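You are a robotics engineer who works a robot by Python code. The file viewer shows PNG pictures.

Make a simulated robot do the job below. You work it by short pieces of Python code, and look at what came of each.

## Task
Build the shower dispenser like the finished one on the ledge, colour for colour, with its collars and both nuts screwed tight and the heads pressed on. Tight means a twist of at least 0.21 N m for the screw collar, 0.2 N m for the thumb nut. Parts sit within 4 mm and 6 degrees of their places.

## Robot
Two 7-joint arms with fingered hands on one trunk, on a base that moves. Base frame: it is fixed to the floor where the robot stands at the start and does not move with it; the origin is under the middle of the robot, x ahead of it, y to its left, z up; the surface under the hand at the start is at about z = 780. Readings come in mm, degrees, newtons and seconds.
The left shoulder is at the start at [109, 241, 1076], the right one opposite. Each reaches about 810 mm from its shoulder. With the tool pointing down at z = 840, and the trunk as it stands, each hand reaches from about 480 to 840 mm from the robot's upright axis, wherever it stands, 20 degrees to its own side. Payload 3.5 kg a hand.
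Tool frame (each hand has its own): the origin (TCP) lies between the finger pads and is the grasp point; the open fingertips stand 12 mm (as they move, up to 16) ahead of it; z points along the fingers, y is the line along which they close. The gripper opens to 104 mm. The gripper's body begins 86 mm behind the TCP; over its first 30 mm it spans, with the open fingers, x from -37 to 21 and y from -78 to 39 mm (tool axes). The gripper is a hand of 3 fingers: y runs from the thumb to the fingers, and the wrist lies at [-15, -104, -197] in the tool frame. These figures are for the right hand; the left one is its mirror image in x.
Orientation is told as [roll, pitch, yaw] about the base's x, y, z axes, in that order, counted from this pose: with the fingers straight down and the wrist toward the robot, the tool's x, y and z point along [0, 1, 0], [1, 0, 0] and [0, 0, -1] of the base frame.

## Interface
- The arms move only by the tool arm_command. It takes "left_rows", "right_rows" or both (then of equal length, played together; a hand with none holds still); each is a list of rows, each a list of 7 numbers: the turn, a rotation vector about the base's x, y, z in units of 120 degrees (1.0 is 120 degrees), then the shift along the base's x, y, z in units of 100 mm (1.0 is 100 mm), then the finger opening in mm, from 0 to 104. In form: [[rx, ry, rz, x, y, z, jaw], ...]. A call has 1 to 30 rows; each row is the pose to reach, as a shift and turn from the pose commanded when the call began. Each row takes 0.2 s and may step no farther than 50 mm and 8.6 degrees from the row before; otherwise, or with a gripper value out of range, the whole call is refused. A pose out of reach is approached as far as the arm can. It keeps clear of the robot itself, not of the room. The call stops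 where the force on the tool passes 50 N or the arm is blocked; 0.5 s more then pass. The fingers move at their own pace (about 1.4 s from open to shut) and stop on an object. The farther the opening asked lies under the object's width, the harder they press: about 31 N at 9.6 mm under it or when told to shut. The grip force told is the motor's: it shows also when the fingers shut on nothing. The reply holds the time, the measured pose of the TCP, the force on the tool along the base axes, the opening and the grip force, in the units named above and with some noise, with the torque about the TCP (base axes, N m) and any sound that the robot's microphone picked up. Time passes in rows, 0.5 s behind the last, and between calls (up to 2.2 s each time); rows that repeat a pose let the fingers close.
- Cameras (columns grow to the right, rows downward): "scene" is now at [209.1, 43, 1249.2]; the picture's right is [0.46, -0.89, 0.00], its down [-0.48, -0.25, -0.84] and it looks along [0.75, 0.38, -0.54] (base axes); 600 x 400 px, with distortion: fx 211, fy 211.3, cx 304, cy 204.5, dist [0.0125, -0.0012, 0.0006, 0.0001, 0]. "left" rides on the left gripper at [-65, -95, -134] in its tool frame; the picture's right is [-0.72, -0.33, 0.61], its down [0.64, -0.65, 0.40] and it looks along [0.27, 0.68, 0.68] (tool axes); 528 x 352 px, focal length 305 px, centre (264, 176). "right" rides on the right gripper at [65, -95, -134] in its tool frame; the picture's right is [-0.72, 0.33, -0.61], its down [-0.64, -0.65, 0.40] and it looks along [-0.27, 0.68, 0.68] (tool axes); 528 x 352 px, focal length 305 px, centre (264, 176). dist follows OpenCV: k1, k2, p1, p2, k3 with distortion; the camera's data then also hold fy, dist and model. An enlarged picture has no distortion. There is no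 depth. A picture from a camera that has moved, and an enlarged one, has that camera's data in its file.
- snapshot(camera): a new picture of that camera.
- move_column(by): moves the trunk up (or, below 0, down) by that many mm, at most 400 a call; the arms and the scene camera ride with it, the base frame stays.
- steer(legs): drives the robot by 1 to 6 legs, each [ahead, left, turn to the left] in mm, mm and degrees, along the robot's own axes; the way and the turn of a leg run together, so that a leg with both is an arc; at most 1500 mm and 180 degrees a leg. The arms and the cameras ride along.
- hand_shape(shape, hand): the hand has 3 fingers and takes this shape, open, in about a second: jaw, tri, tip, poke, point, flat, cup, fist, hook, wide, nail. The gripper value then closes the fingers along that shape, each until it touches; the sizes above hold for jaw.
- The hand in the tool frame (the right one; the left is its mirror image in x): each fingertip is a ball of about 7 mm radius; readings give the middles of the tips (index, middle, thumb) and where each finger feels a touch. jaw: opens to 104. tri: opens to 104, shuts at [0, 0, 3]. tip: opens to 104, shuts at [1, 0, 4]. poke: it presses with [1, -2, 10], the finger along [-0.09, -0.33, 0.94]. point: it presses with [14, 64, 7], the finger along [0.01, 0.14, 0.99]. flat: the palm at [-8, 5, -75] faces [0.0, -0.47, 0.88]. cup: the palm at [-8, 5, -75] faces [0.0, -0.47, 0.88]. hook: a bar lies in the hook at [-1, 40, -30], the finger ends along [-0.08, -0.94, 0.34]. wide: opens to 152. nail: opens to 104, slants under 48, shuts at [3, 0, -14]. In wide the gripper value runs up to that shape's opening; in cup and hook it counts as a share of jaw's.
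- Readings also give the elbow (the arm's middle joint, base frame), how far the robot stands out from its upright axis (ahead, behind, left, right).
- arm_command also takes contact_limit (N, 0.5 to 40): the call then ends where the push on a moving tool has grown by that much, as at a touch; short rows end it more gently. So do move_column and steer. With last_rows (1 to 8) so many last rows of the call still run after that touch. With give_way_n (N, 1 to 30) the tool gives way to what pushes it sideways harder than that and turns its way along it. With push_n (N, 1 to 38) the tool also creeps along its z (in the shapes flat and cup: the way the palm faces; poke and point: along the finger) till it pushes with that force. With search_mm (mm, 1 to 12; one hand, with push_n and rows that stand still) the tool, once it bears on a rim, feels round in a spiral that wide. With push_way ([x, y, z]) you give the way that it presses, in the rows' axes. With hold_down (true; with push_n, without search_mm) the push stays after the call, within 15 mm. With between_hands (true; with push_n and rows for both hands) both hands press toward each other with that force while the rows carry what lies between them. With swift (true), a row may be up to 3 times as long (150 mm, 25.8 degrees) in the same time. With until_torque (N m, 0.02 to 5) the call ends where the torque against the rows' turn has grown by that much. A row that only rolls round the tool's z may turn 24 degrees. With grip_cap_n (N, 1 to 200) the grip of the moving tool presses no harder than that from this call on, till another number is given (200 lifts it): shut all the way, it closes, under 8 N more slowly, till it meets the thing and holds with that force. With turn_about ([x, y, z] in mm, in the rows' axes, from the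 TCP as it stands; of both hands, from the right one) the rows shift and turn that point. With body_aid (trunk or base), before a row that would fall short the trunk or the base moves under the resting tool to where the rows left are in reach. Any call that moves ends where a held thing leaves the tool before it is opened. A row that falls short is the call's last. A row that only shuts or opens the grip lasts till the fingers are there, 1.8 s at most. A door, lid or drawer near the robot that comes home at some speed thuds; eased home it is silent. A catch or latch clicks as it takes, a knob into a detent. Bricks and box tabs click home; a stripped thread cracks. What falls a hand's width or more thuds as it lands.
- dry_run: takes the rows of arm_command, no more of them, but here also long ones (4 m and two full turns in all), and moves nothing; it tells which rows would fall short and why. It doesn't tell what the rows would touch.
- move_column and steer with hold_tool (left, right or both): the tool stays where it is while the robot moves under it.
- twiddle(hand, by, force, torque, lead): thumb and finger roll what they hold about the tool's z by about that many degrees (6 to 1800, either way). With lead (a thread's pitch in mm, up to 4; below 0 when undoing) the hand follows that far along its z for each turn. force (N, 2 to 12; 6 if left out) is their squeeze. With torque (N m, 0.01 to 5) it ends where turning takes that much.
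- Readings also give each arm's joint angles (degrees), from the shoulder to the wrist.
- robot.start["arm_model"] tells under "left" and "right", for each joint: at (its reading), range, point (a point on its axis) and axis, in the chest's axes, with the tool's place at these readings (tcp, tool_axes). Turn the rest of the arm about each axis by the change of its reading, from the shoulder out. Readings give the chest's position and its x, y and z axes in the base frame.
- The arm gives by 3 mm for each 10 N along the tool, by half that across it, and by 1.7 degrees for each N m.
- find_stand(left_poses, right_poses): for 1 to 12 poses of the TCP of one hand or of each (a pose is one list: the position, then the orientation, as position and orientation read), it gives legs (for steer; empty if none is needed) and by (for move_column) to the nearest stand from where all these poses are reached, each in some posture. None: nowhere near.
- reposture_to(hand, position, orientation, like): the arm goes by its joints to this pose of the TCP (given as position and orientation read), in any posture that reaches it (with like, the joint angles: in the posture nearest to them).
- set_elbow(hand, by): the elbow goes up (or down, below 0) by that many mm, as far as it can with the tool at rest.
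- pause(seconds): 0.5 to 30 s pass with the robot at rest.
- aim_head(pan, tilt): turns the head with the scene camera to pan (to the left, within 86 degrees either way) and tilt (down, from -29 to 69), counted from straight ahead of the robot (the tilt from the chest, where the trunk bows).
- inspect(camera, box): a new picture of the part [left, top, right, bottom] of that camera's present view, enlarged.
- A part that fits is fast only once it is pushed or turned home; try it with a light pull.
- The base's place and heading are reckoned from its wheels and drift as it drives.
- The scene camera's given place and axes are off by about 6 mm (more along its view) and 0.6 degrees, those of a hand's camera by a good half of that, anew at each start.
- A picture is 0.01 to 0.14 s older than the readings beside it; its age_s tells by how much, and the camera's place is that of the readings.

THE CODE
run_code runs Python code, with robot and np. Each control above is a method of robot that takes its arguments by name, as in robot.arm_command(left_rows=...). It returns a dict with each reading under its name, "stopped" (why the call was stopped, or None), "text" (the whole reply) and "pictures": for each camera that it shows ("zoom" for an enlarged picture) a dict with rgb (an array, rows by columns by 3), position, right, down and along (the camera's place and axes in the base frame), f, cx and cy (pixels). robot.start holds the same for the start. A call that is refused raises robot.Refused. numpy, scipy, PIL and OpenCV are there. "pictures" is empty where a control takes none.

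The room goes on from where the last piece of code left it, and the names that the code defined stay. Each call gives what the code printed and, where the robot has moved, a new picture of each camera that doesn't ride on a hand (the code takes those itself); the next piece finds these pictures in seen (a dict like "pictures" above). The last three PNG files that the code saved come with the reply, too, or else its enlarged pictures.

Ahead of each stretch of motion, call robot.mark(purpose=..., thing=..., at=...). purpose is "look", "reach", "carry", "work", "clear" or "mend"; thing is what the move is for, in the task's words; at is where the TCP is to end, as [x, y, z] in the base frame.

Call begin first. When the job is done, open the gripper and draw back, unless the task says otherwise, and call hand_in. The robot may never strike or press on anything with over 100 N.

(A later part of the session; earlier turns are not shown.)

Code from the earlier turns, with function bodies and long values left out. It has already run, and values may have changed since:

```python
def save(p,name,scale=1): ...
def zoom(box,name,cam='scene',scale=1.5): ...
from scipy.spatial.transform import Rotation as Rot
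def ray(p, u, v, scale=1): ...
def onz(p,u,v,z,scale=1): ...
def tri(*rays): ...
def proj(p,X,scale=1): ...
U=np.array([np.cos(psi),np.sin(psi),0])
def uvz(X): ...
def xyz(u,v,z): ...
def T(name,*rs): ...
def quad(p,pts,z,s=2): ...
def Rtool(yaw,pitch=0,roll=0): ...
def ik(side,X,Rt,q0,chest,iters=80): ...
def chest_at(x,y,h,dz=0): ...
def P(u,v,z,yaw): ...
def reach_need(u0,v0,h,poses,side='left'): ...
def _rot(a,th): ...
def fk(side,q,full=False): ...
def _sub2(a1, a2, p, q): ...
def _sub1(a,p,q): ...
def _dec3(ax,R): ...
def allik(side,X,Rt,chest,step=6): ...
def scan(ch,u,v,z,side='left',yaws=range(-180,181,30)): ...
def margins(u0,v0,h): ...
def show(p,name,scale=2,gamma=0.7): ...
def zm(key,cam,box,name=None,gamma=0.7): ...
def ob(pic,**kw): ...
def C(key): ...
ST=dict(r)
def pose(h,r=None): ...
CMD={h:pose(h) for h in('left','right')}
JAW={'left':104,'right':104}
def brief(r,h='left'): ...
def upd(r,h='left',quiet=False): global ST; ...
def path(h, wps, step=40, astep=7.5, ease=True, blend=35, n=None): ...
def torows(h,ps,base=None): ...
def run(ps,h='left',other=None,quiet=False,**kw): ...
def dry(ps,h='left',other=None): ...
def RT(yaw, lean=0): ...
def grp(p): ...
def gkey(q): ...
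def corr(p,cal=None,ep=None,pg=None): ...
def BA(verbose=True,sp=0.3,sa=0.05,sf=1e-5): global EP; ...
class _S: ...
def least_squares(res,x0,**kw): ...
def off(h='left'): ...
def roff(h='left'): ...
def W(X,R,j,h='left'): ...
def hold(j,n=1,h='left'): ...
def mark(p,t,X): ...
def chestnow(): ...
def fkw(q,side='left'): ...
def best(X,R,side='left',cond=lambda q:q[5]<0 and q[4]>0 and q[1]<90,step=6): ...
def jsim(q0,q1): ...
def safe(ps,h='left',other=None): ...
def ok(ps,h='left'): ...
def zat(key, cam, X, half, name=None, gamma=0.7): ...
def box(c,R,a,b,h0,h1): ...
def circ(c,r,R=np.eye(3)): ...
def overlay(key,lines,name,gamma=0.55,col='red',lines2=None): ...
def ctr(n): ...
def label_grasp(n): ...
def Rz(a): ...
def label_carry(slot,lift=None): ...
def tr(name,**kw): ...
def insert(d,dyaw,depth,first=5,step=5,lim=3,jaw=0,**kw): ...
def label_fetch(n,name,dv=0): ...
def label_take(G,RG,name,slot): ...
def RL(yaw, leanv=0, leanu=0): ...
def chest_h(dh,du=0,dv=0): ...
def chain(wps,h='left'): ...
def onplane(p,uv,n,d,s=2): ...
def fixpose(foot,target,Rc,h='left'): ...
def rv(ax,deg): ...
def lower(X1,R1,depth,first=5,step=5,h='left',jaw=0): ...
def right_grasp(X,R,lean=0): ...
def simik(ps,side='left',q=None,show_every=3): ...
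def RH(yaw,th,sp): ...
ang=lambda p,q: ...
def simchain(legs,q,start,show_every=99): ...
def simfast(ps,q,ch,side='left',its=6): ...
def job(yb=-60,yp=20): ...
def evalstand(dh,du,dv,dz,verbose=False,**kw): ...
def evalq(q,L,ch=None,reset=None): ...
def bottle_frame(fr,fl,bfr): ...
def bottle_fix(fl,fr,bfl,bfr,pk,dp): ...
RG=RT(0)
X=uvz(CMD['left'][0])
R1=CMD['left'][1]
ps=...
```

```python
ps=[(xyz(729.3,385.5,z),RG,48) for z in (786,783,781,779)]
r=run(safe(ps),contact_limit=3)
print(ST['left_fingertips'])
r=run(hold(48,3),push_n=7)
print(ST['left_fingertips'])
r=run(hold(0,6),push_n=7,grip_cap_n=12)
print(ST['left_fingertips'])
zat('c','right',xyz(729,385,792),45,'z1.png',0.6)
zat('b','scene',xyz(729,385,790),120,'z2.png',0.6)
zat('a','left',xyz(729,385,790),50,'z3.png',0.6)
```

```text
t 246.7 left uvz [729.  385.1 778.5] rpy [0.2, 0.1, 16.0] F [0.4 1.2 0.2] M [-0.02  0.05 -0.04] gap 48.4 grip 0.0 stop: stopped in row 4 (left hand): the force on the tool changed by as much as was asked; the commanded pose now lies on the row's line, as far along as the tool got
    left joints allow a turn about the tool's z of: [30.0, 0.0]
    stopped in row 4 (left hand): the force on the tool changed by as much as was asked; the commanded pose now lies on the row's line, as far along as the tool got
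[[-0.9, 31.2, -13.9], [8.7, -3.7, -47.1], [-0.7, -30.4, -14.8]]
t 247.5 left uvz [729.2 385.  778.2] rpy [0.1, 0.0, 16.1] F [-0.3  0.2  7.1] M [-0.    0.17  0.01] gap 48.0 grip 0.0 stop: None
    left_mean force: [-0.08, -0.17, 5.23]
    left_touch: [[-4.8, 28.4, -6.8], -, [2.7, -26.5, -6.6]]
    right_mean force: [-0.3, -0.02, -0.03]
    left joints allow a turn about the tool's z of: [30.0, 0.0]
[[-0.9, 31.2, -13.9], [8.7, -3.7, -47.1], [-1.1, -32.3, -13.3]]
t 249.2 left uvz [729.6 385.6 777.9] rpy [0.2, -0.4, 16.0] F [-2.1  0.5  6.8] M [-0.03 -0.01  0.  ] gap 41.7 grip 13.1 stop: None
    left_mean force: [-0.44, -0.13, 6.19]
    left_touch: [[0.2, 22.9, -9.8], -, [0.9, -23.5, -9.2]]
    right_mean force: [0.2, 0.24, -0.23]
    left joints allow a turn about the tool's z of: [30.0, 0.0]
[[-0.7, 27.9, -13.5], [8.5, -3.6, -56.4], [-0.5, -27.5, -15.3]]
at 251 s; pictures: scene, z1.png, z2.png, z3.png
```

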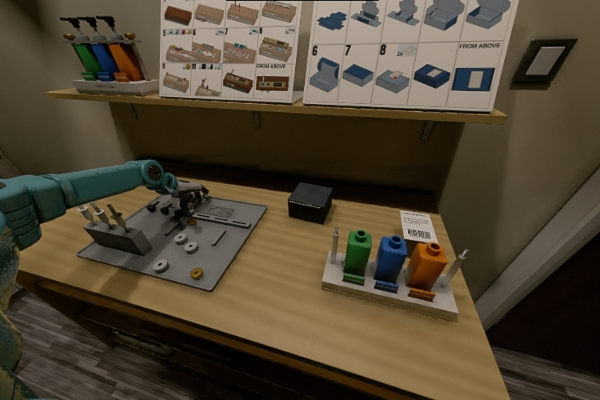

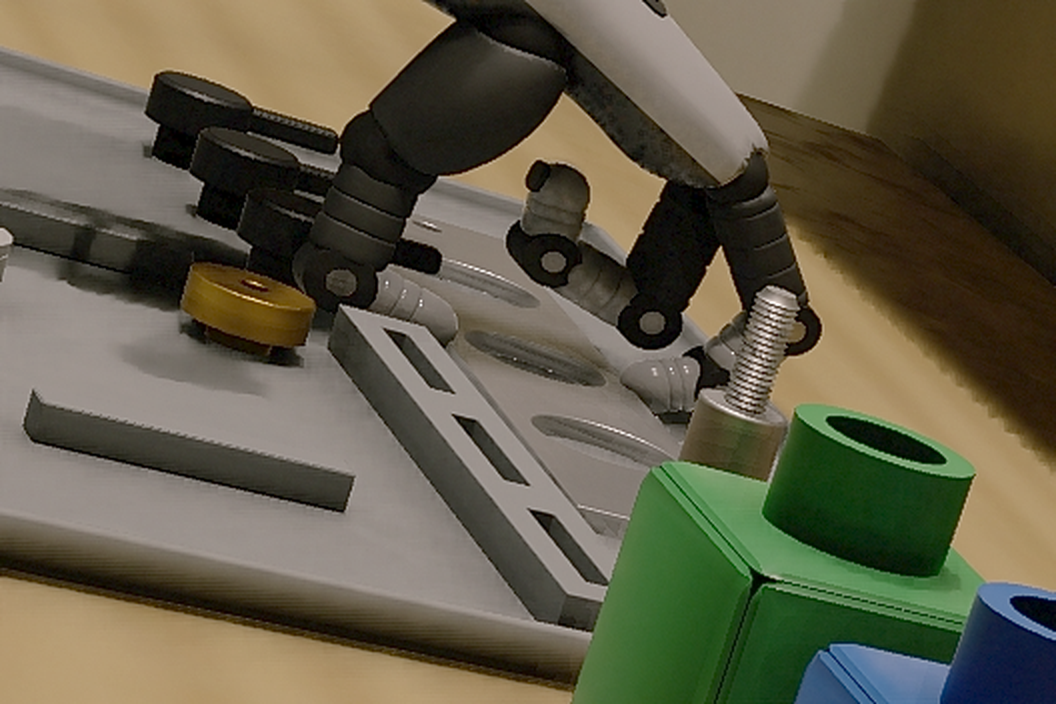

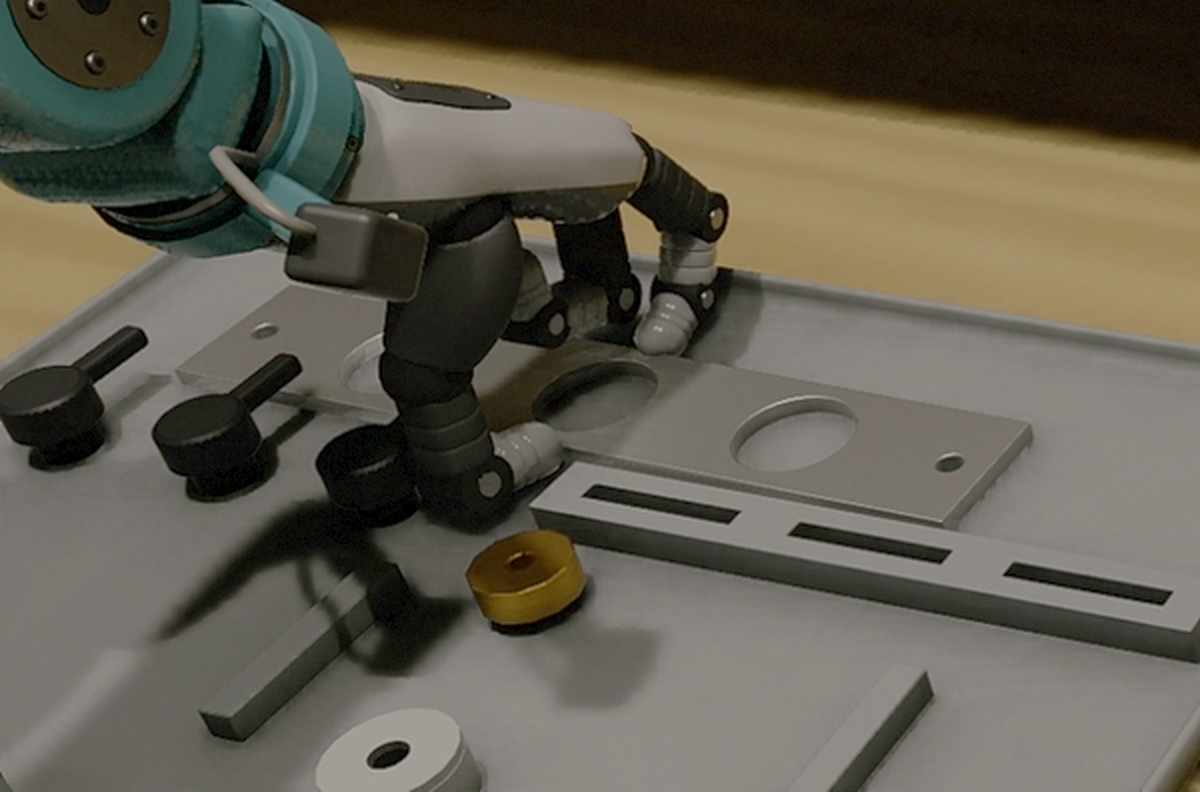

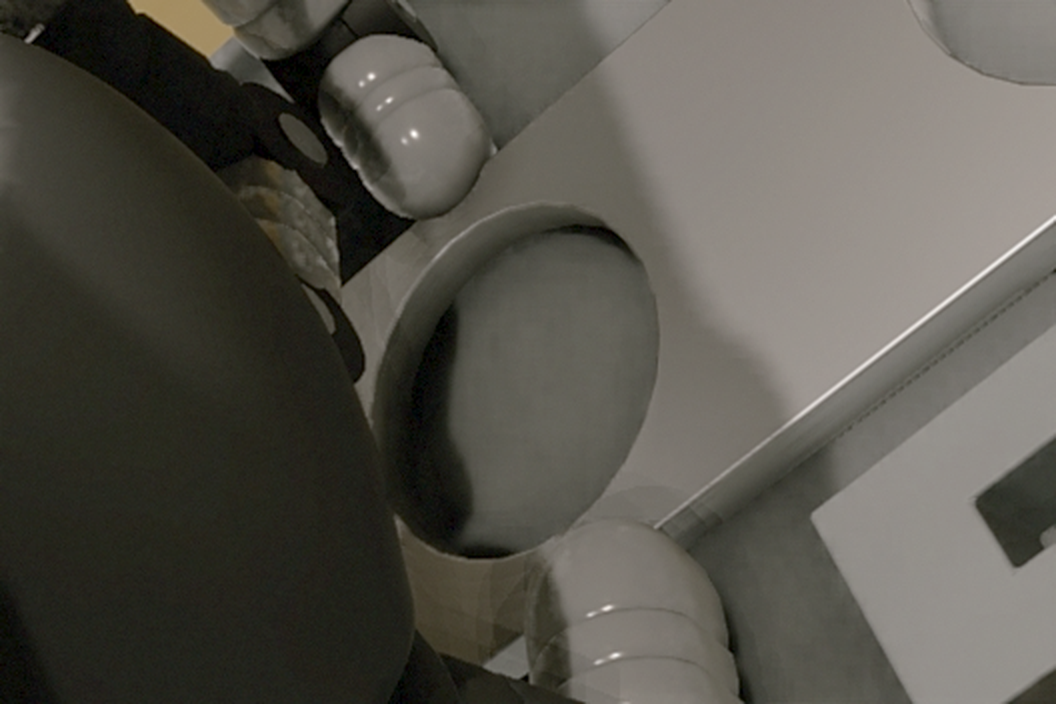

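```python
X=uvz(CMD['left'][0]); print(X)
R1=CMD['left'][1]
mark('carry','top plate',xyz(X[0],X[1],X[2]+4))
ps=[(xyz(X[0],X[1],X[2]+d),R1,0) for d in (1.5,3,4.5,5,5,5)]
r=run(safe(ps))
print(ST['left_fingertips'])
zat('b','scene',xyz(729,385,790),120,'z2.png',0.6)
zat('a','left',xyz(729,385,793),50,'z3.png',0.6)
zat('c','right',xyz(729,385,792),45,'z1.png',0.6)
```

```text
[729.56 385.64 777.9 ]
t 252.1 left uvz [729.3 385.6 778.4] rpy [0.2, 0.0, 16.0] F [-0.1 -0.4  0.6] M [-0.02 -0.03 -0.01] gap 41.4 grip 12.0 stop: None
    left_mean force: [0.29, 0.18, 0.27]
    left_touch: [[0.3, 23.5, -11.4], -, [1.4, -23.2, -9.0]]
    right_mean force: [-0.12, -0.03, 0.05]
    left joints allow a turn about the tool's z of: [30.0, 0.0]
[[-0.7, 27.9, -13.5], [9.3, -3.8, -57.6], [-0.5, -27.5, -15.3]]
at 254 s; pictures: scene, z2.png, z3.png, z1.png
```

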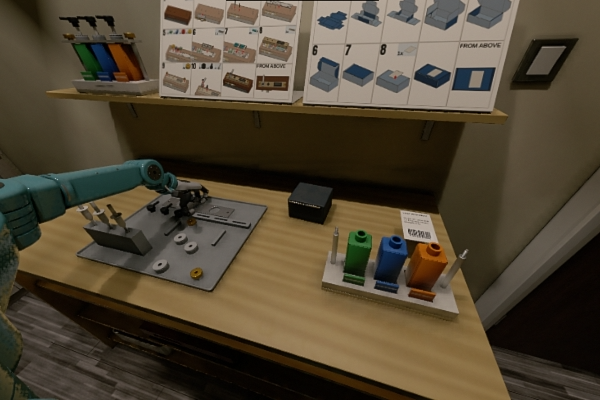

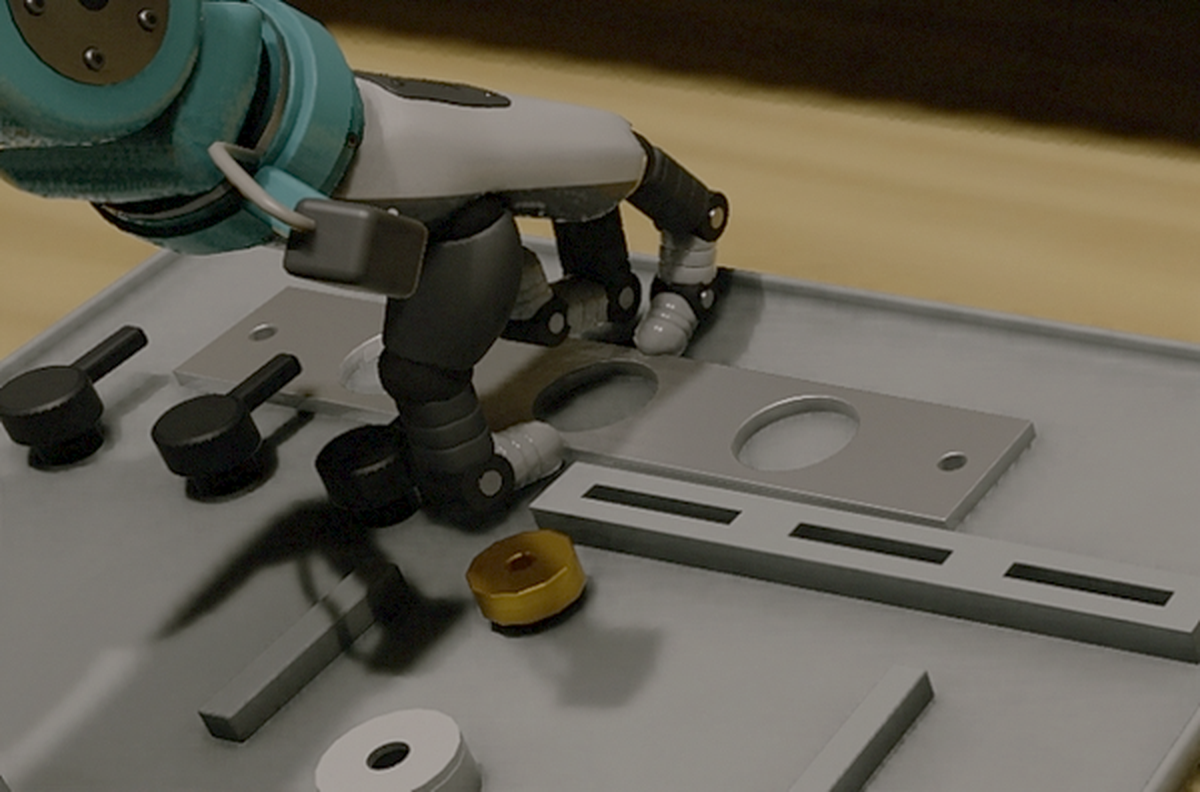

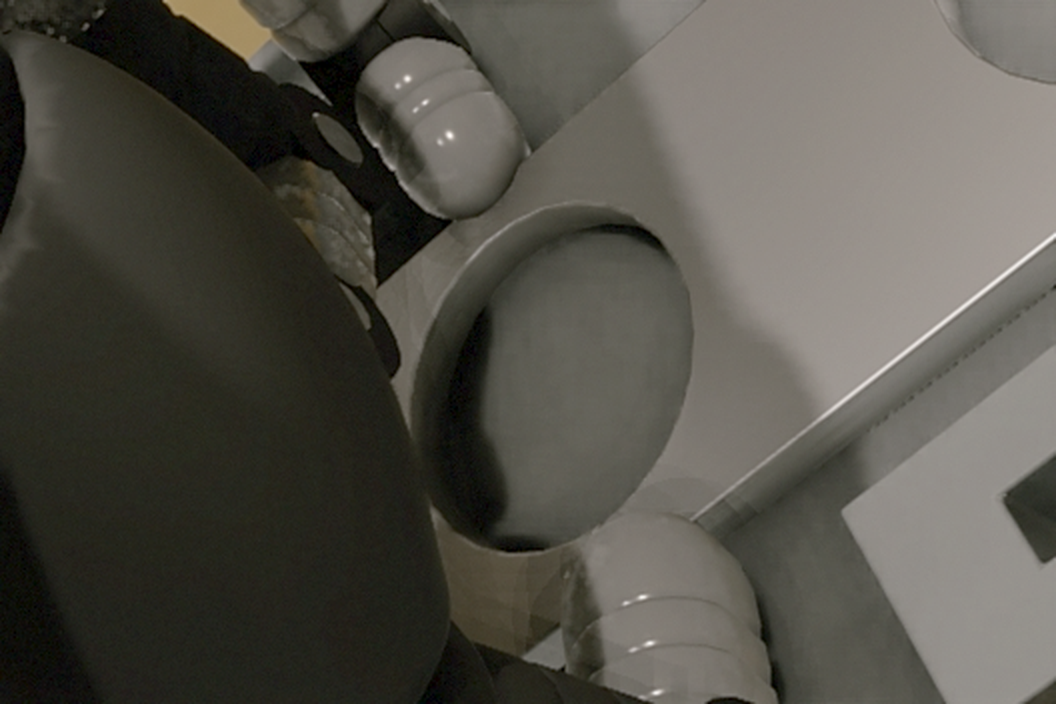

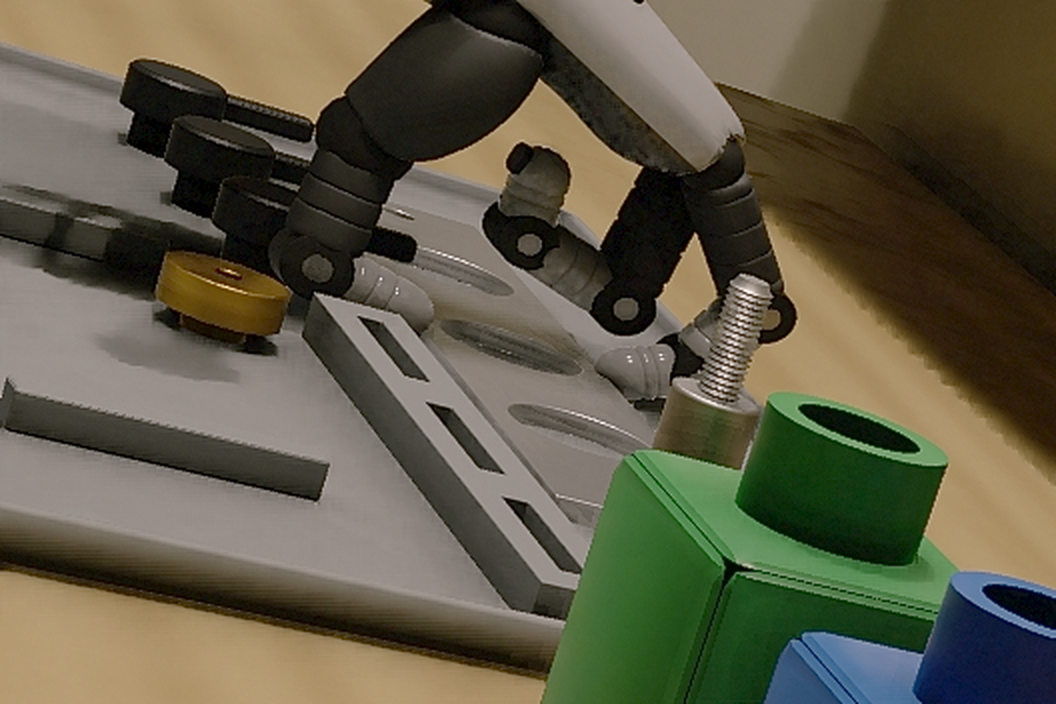

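```python
CMD['left']=pose('left'); X=uvz(CMD['left'][0]); R1=CMD['left'][1]
ps=[(xyz(X[0],X[1],X[2]+d),R1,0) for d in (1.5,3,4,4,4,4)]
r=run(safe(ps))
print(ST['left_fingertips'])
zat('b','scene',xyz(729,385,790),120,'z2.png',0.6)
zat('a','left',xyz(729,385,793),50,'z3.png',0.6)
zat('c','right',xyz(729,385,792),45,'z1.png',0.6)
```

```text
t 257.0 left uvz [729.6 386.1 782.8] rpy [0.2, 0.0, 16.0] F [ 0.5 -0.5 -1.4] M [ 0.03 -0.02  0.03] gap 41.3 grip 11.7 stop: None
    left_mean force: [0.04, 0.03, -0.98]
    left_touch: [[1.1, 22.8, -10.0], -, [1.2, -22.7, -8.8]]
    right_mean force: [0.0, 0.32, 0.23]
    left joints allow a turn about the tool's z of: [30.0, 0.0]
[[-0.7, 27.9, -13.5], [9.3, -3.8, -57.6], [-0.5, -27.5, -15.3]]
at 259 s; pictures: scene, z2.png, z3.png, z1.png
```

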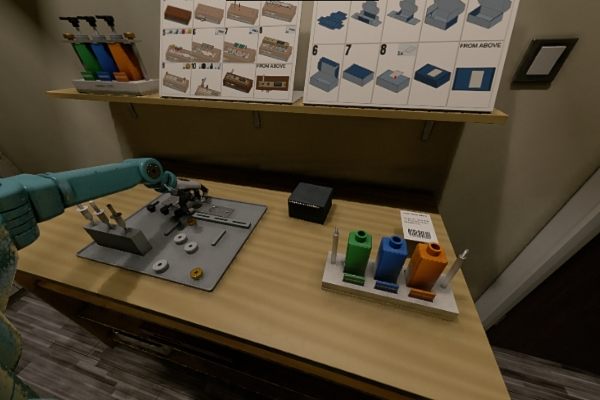

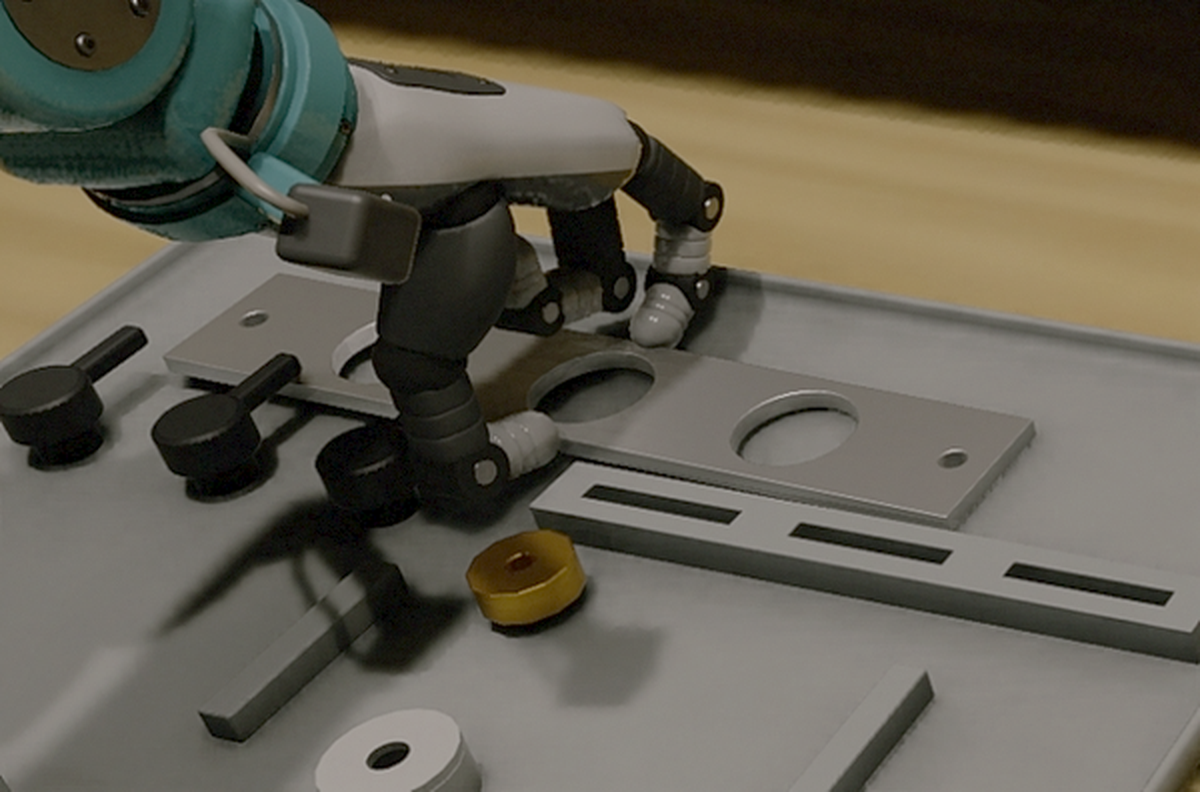

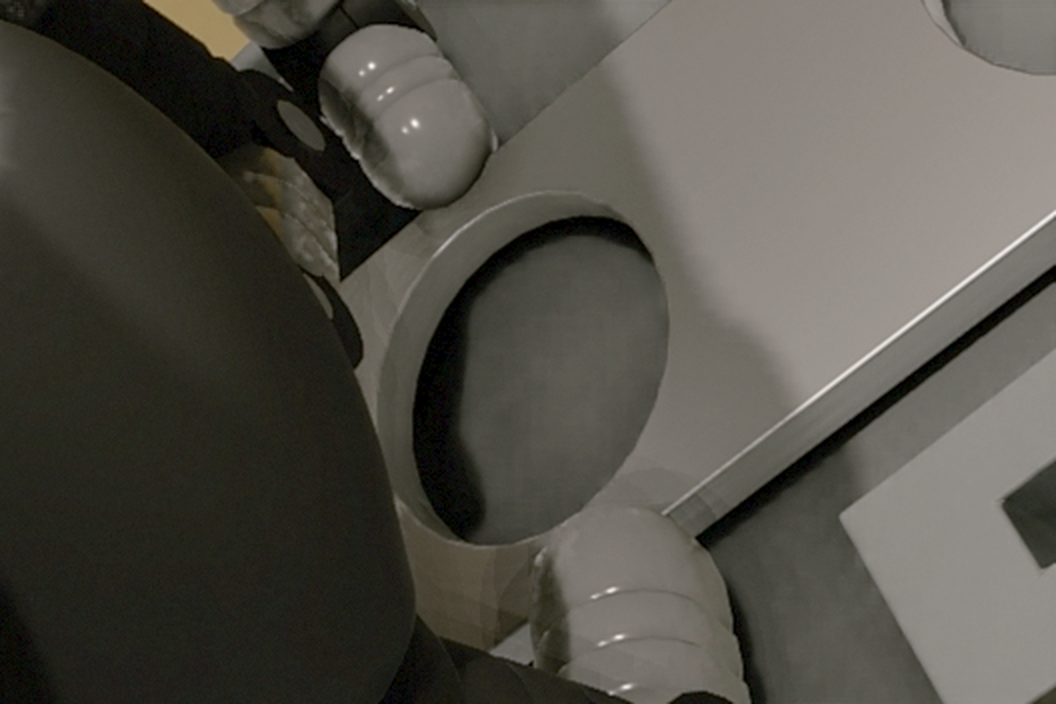

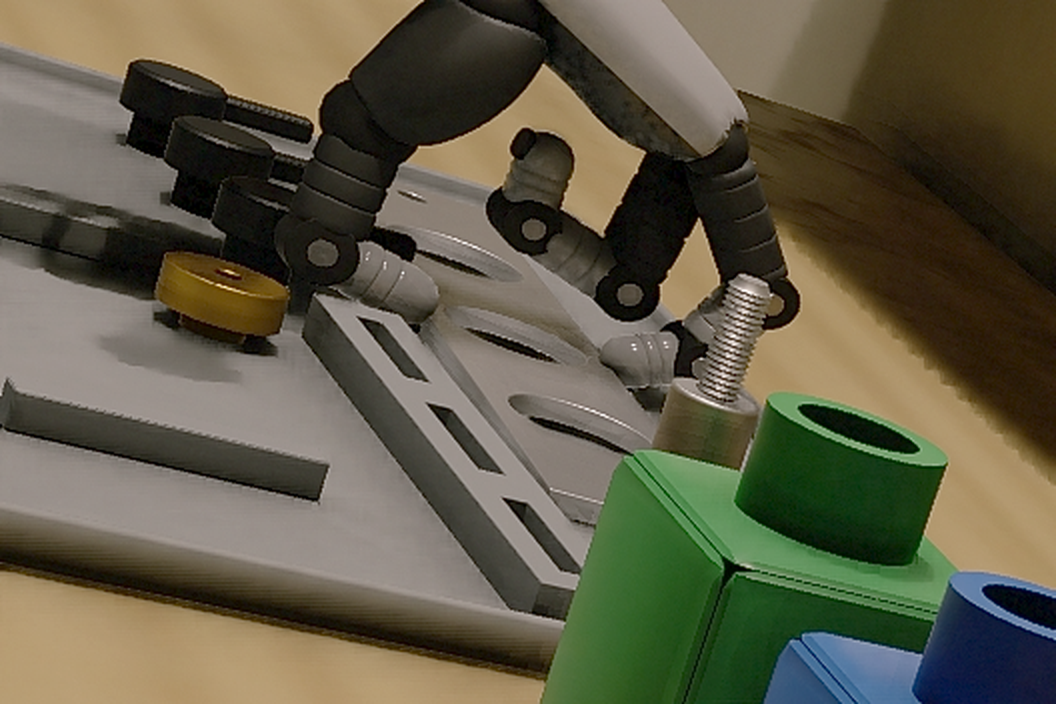

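```python
X=uvz(CMD['left'][0])
mark('carry','top plate',xyz(749,386,815))
ps=[(xyz(X[0]+0.5,X[1],X[2]+0.8),RT(-0.3,-2),0),(xyz(X[0]+4,X[1],X[2]+1.6),RT(-0.3,-4),0),(xyz(X[0]+10,X[1],X[2]+1.8),RT(-0.3,-4.5),0),(xyz(X[0]+16,X[1],X[2]+2.2),RT(-0.3,-4.5),0),
    (xyz(X[0]+19.5,X[1],X[2]+5),RT(-0.3,-4),0),(xyz(X[0]+20.5,X[1],X[2]+12),RT(-0.3,-3),0),(xyz(X[0]+20.5,X[1],X[2]+20),RT(-0.3,-1.5),0),(xyz(X[0]+20,X[1],X[2]+26),RT(-0.3,0),0),(xyz(X[0]+20,X[1],X[2]+28),RT(-0.3,0),0)]
r=run(safe(ps))
print(ST['left_fingertips'])
zat('b','scene',xyz(745,385,810),125,'z2.png',0.6)
zat('a','left',xyz(749,385,820),50,'z3.png',0.6)
zat('c','right',xyz(749,385,820),60,'z1.png',0.6)
```

```text
t 260.9 left uvz [748.8 386.1 809.7] rpy [-0.2, 0.3, 16.3] F [-0.3 -0.9 -1.4] M [-0.01 -0.03  0.  ] gap 41.4 grip 12.1 stop: None
    left_touch: [[1.0, 24.0, -9.2], -, [2.9, -22.7, -9.7]]
    left joints allow a turn about the tool's z of: [20.0, -100.0]
[[-0.9, 27.4, -13.2], [9.3, -3.8, -57.6], [-1.0, -26.5, -15.0]]
at 262 s; pictures: scene, z2.png, z3.png, z1.png
```

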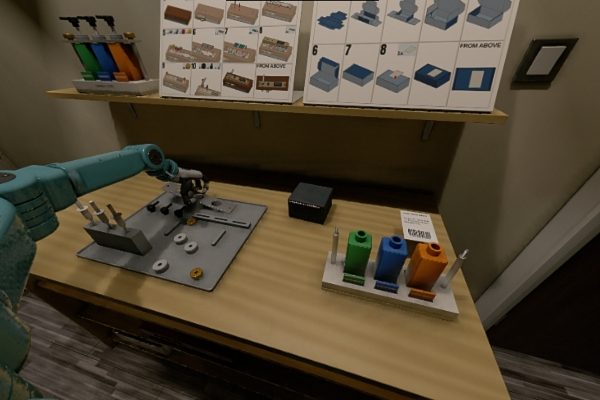

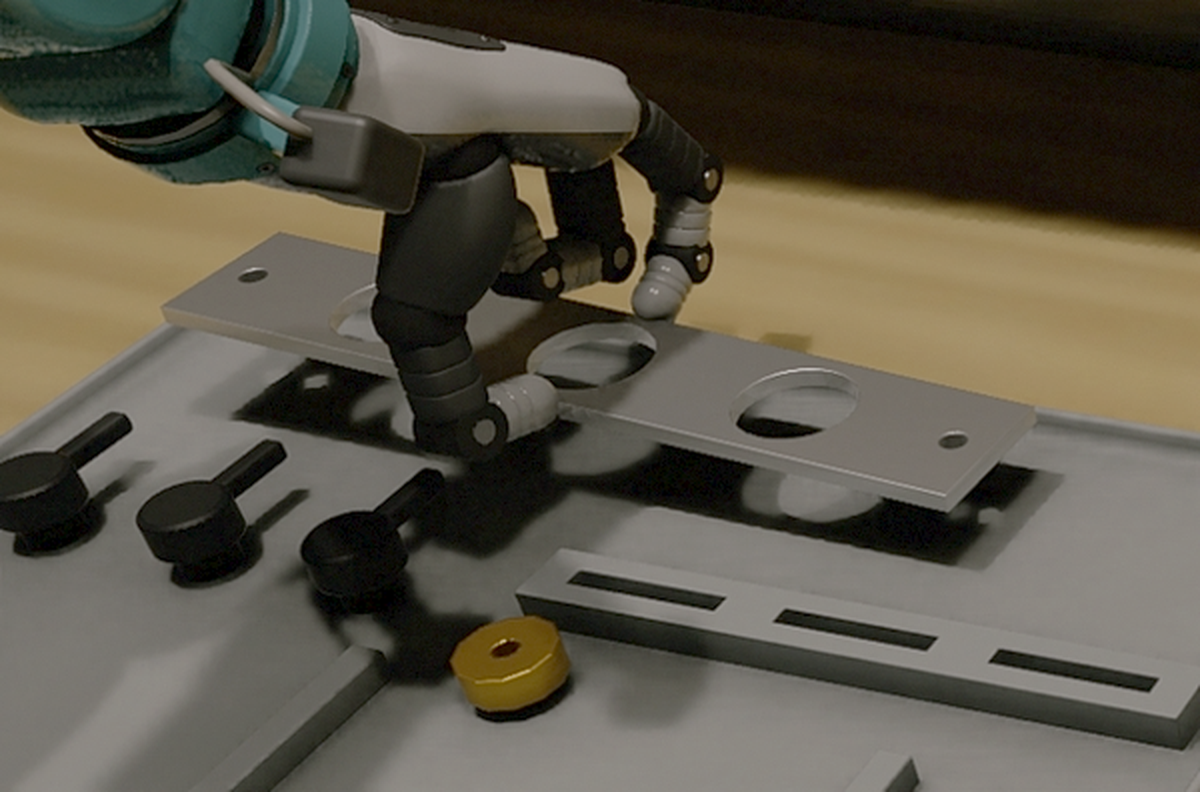

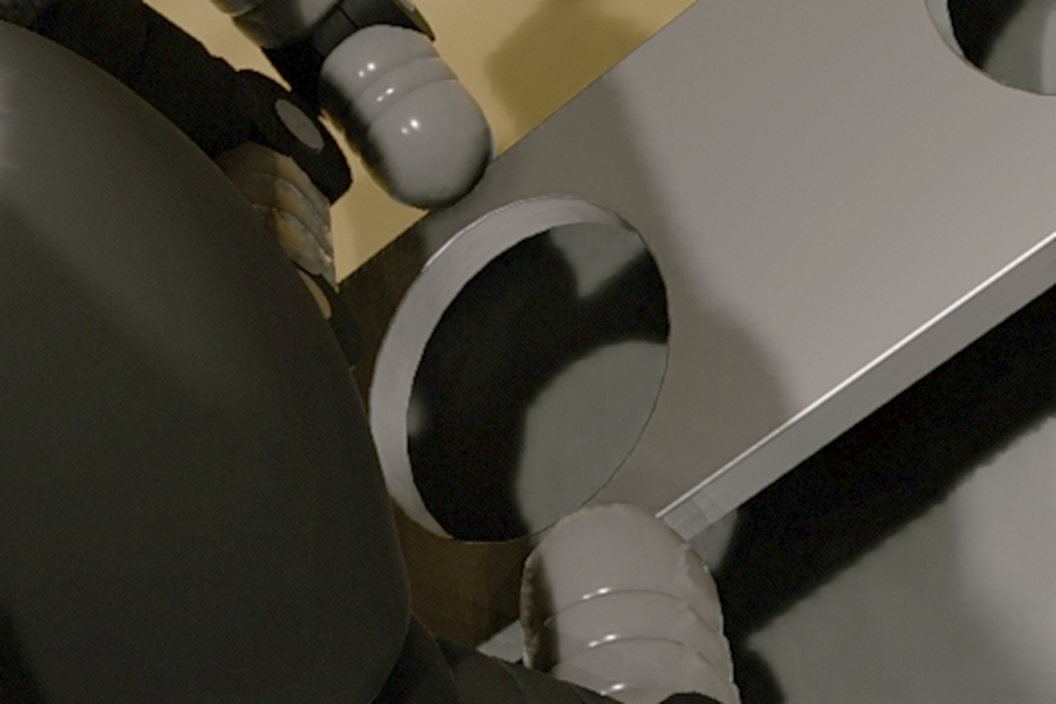

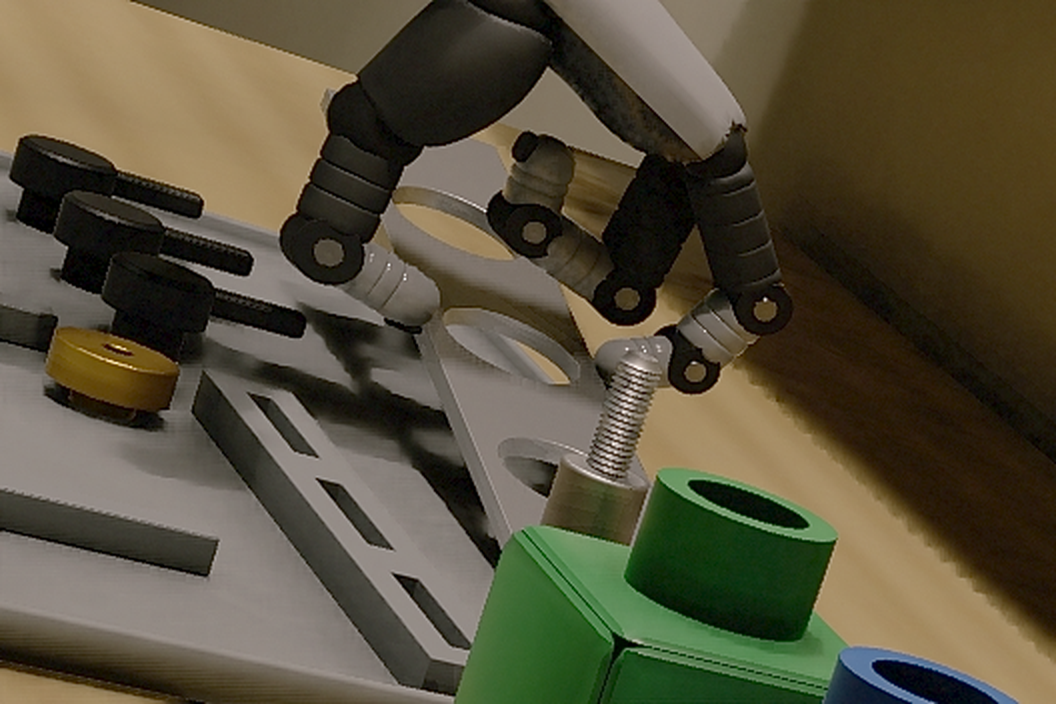

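```python
def pl_u(k,px,u): 
    o,d=ray(C(k),*px,2); t=(u-uvz(o)[0])/(uvz(o+d)[0]-uvz(o)[0]); return uvz(o+t*d)
print(pl_u('b',(253,275),749.5),pl_u('b',(953,440),748.5))
zat('b2','scene',xyz(745,385,810),125,'z2.png',0.6)
zat('a2','left',xyz(749,385,820),50,'z3.png',0.6)
zat('c2','right',xyz(749,385,820),60,'z1.png',0.6)
```

```text
[749.5  502.77 829.69] [748.5  268.21 813.75]
at 266 s; pictures: z2.png, z3.png, z1.png
```

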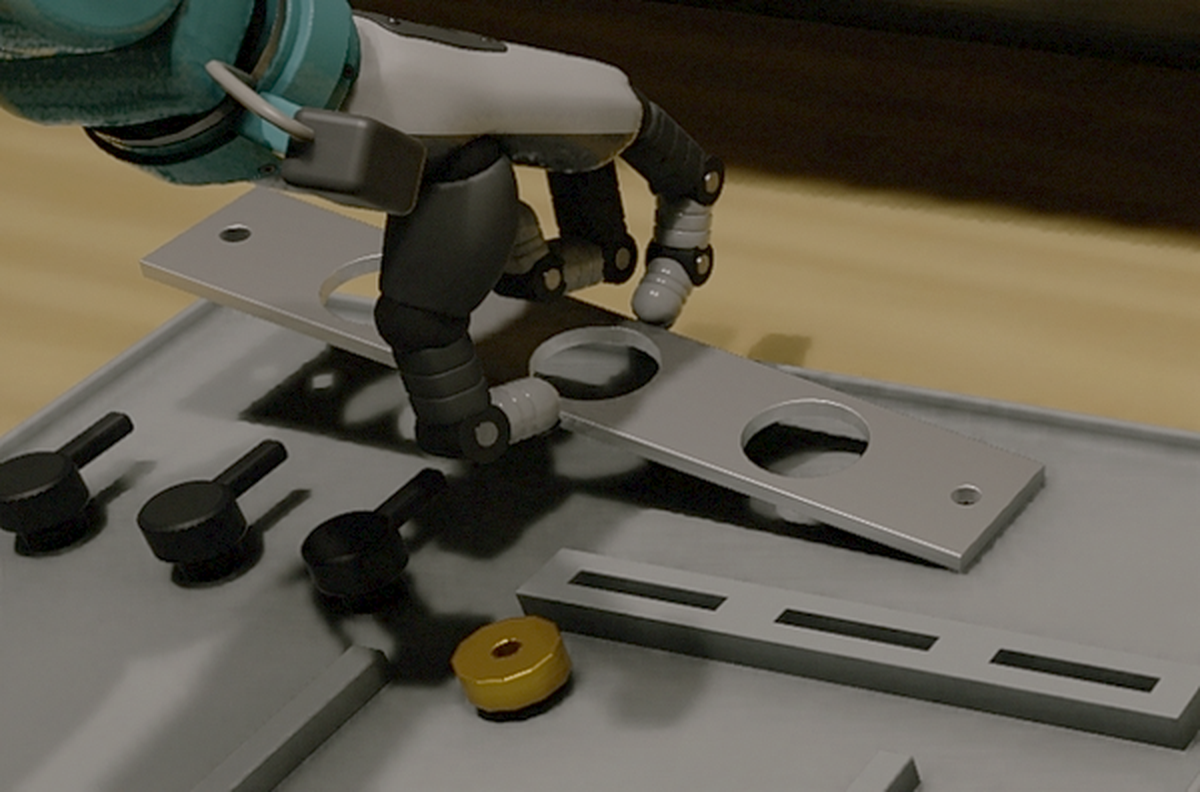

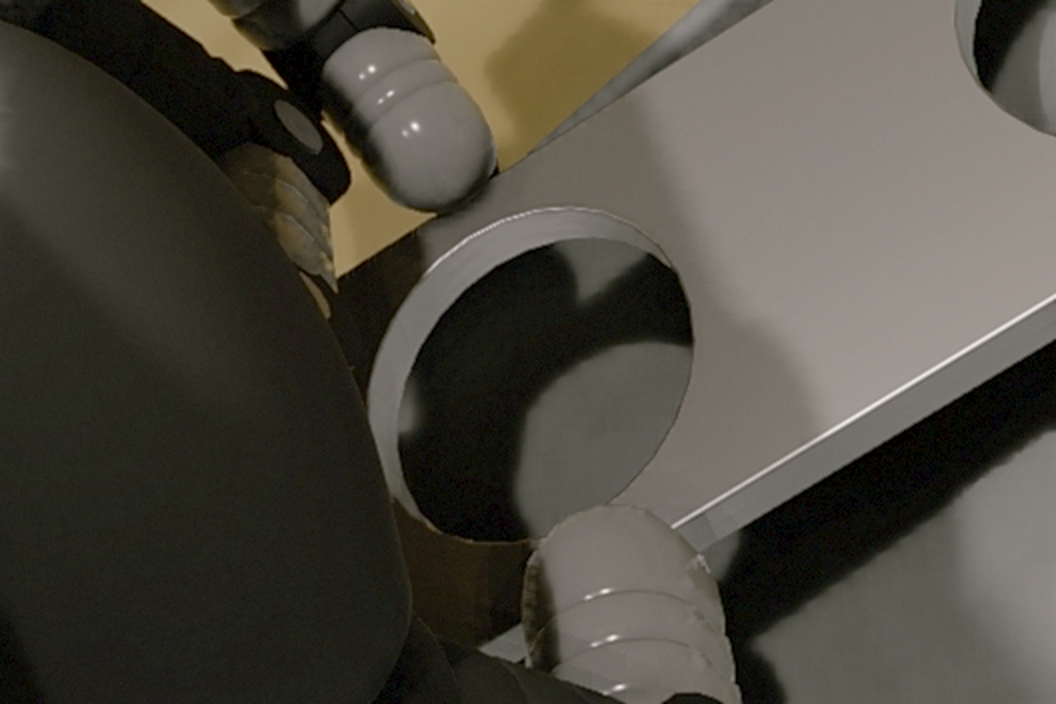

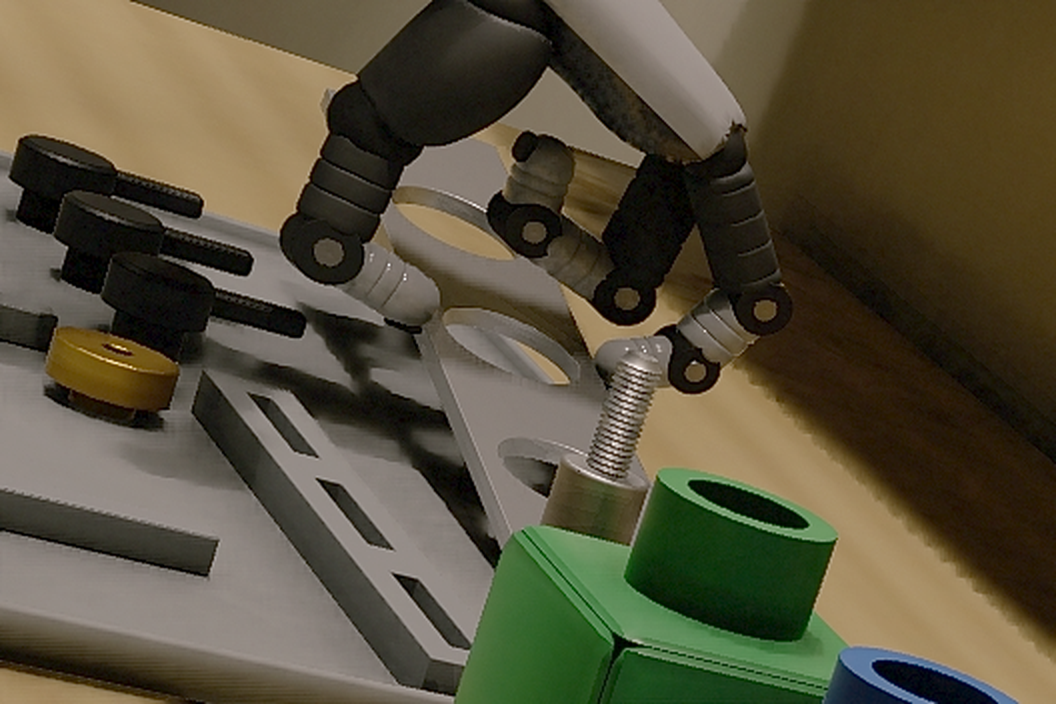

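```python
for px in [(2,437),(100,368),(190,305)]:
    print(px, uvz(onz(C('b2'),*px,792.7,2)).round(1))
print(pl_u('b2',(235,233),749.5),pl_u('b2',(965,495),748.5))
zat('d','scene',xyz(720,540,790),110,'z1.png',0.6)
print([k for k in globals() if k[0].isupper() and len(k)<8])
```

```text
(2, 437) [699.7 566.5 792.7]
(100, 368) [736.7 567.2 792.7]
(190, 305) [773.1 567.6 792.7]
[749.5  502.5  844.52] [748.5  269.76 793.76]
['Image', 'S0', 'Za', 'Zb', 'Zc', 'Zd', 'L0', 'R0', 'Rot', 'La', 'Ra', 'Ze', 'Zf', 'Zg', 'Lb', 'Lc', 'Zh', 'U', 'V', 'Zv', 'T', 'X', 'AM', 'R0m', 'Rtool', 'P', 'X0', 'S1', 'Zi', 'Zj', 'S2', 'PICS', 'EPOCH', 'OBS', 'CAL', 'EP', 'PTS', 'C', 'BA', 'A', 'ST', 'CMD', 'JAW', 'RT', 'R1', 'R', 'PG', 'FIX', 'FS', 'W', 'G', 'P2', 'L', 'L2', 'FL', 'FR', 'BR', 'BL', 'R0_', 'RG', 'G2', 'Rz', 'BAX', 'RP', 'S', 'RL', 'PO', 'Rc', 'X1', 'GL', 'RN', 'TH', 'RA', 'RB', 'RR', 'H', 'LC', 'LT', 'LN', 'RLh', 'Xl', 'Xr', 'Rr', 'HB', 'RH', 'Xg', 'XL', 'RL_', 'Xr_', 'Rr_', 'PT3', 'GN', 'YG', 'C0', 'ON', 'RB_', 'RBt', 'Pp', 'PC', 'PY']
at 268 s; pictures: z1.png
```

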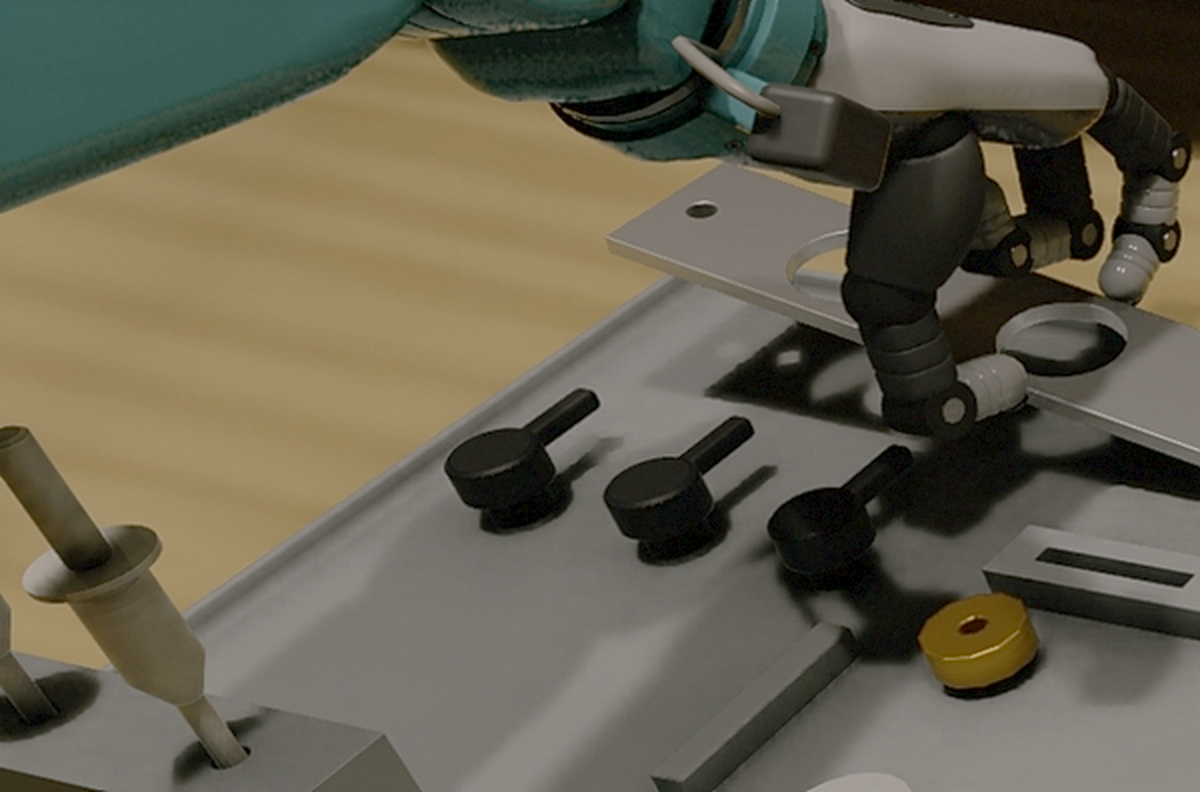

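```python
mark('mend','top plate',xyz(744,541.5,786))
ps=path('left',[(xyz(747,440,808),RT(0,-1),0),(xyz(744,541,806),RT(0,-2),0),(xyz(744,541.5,793),RT(0,-2),0)],step=18,blend=12)
r=run(safe(ps))
zat('b','scene',xyz(745,540,800),130,'z2.png',0.6)
zat('a','left',xyz(744,541,800),60,'z3.png',0.6)
zat('c','right',xyz(744,541,800),70,'z1.png',0.6)
```

```text
left hand would fall short: row 6, 7, 8, 9, 10, 11, 12 (row 6: the arm is stretched; short by 8.0 mm and 0.0 degrees; no clear posture reaches the last pose from here; it does with the base 71.0 mm ahead and 71.0 to the left and the trunk moved by -150.0; with body_aid the robot looks for a place from which the rows are in reach)
left fingertips at the last pose, as now bent (base frame): [[587.0, 735.0, 807.0], [554.0, 736.0, 851.0], [534.0, 720.0, 807.0]]
Traceback (most recent call last):
  File "code115", line 4, in <module>
    r=run(safe(ps))
          ~~~~^^^^
  File "code30", line 5, in safe
    if not t.startswith('every row'): print(t); raise RuntimeError('not in reach')
                                                ^^^^^^^^^^^^^^^^^^^^^^^^^^^^^^^^^^
RuntimeError: not in reach
at 268 s; pictures: scene
```

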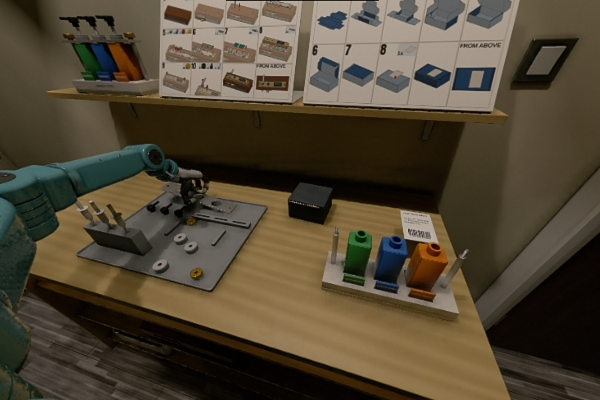

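```python
def RU(yaw,leanu=0,roll=0):
    # roll>0: left side (+v) up
    return Rot.from_rotvec(U*np.radians(roll)).as_matrix()@RT(yaw,leanu)
for tgt,R_ in [((744,449,783),RU(0,-2,2)),((744,447.5,796),RU(0,0,1.9)),((744,493,796),RU(0,0,2.3)),((744,485,796),RU(0,0,2.3)),((744,475,796),RU(0,0,2.3))]:
    ps=path('left',[(xyz(*tgt),R_,0)],step=20)
    print(tgt,robot.dry_run(left_rows=torows('left',ps))['text'][:160])
print(uvz(RU(0,0,10)@np.array([0,0,-100.])+xyz(0,0,0)))
```

```text
(744, 449, 783) every row is in reach
left fingertips at the last pose, as now bent (base frame): [[613.0, 646.0, 797.0], [581.0, 645.0, 841.0], [560.0, 631.0, 797.0]]
(744, 447.5, 796) every row is in reach
left fingertips at the last pose, as now bent (base frame): [[614.0, 645.0, 809.0], [583.0, 645.0, 854.0], [561.0, 629.0, 811.0]]
(744, 493, 796) left hand would fall short: row 6, 7, 8 (row 6: the arm is stretched; short by 14.0 mm and 0.0 degrees; the last pose is in reach with the trunk moved by -100.0
(744, 485, 796) left hand would fall short: row 6, 7, 8 (row 6: the arm is stretched; short by 6.0 mm and 0.0 degrees; the last pose is in reach with the trunk moved by -50.0 m
(744, 475, 796) left hand would fall short: row 6, 7 (row 6: the arm is stretched; short by 5.0 mm and 0.0 degrees; the last pose is in reach with the trunk moved by -50.0 mm; 
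[  0.   -17.36  98.48]
at 270 s; pictures: scene
```

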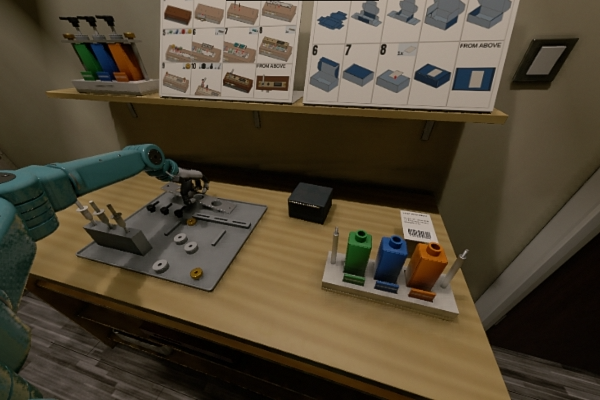

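```python
mark('mend','top plate',xyz(744,446,783))
ps=path('left',[(xyz(745,446,806),RU(0,-1.5,2),0),(xyz(744,446,790),RU(0,-2,2),0)],step=16,blend=10)
r=run(safe(ps))
ps=[(xyz(744,446,z),RU(0,-2,2),0) for z in (787,785,783,781.5)]
r=run(safe(ps),contact_limit=2)
zat('b','scene',xyz(745,450,790),150,'z2.png',0.6)
zat('a','left',xyz(744,446,795),60,'z3.png',0.6)
zat('c','right',xyz(744,446,795),70,'z1.png',0.6)
```

```text
t 271.9 left uvz [744.1 445.9 791.4] rpy [1.9, -2.0, 16.4] F [ 0.7 -0.4 -0.9] M [-0.03  0.01 -0.02] gap 40.5 grip 11.8 stop: None
    left_touch: [[2.2, 23.5, -9.0], -, [2.4, -22.7, -7.1]]
    left joints allow a turn about the tool's z of: [0.0, 0.0]
t 273.2 left uvz [743.5 446.8 786.3] rpy [2.0, -1.9, 16.4] F [-0.1 -0.7 -0.3] M [-0.05  0.01 -0.01] gap 40.5 grip 11.7 stop: stopped in row 3 (left hand): the force on the tool changed by as much as was asked; the commanded pose now lies on the row's line, as far along as the tool got
    left_touch: [[1.8, 22.6, -8.7], -, [2.0, -23.0, -7.3]]
    left joints allow a turn about the tool's z of: [0.0, 0.0]
    stopped in row 3 (left hand): the force on the tool changed by as much as was asked; the commanded pose now lies on the row's line, as far along as the tool got
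at 275 s; pictures: scene, z2.png, z3.png, z1.png
```

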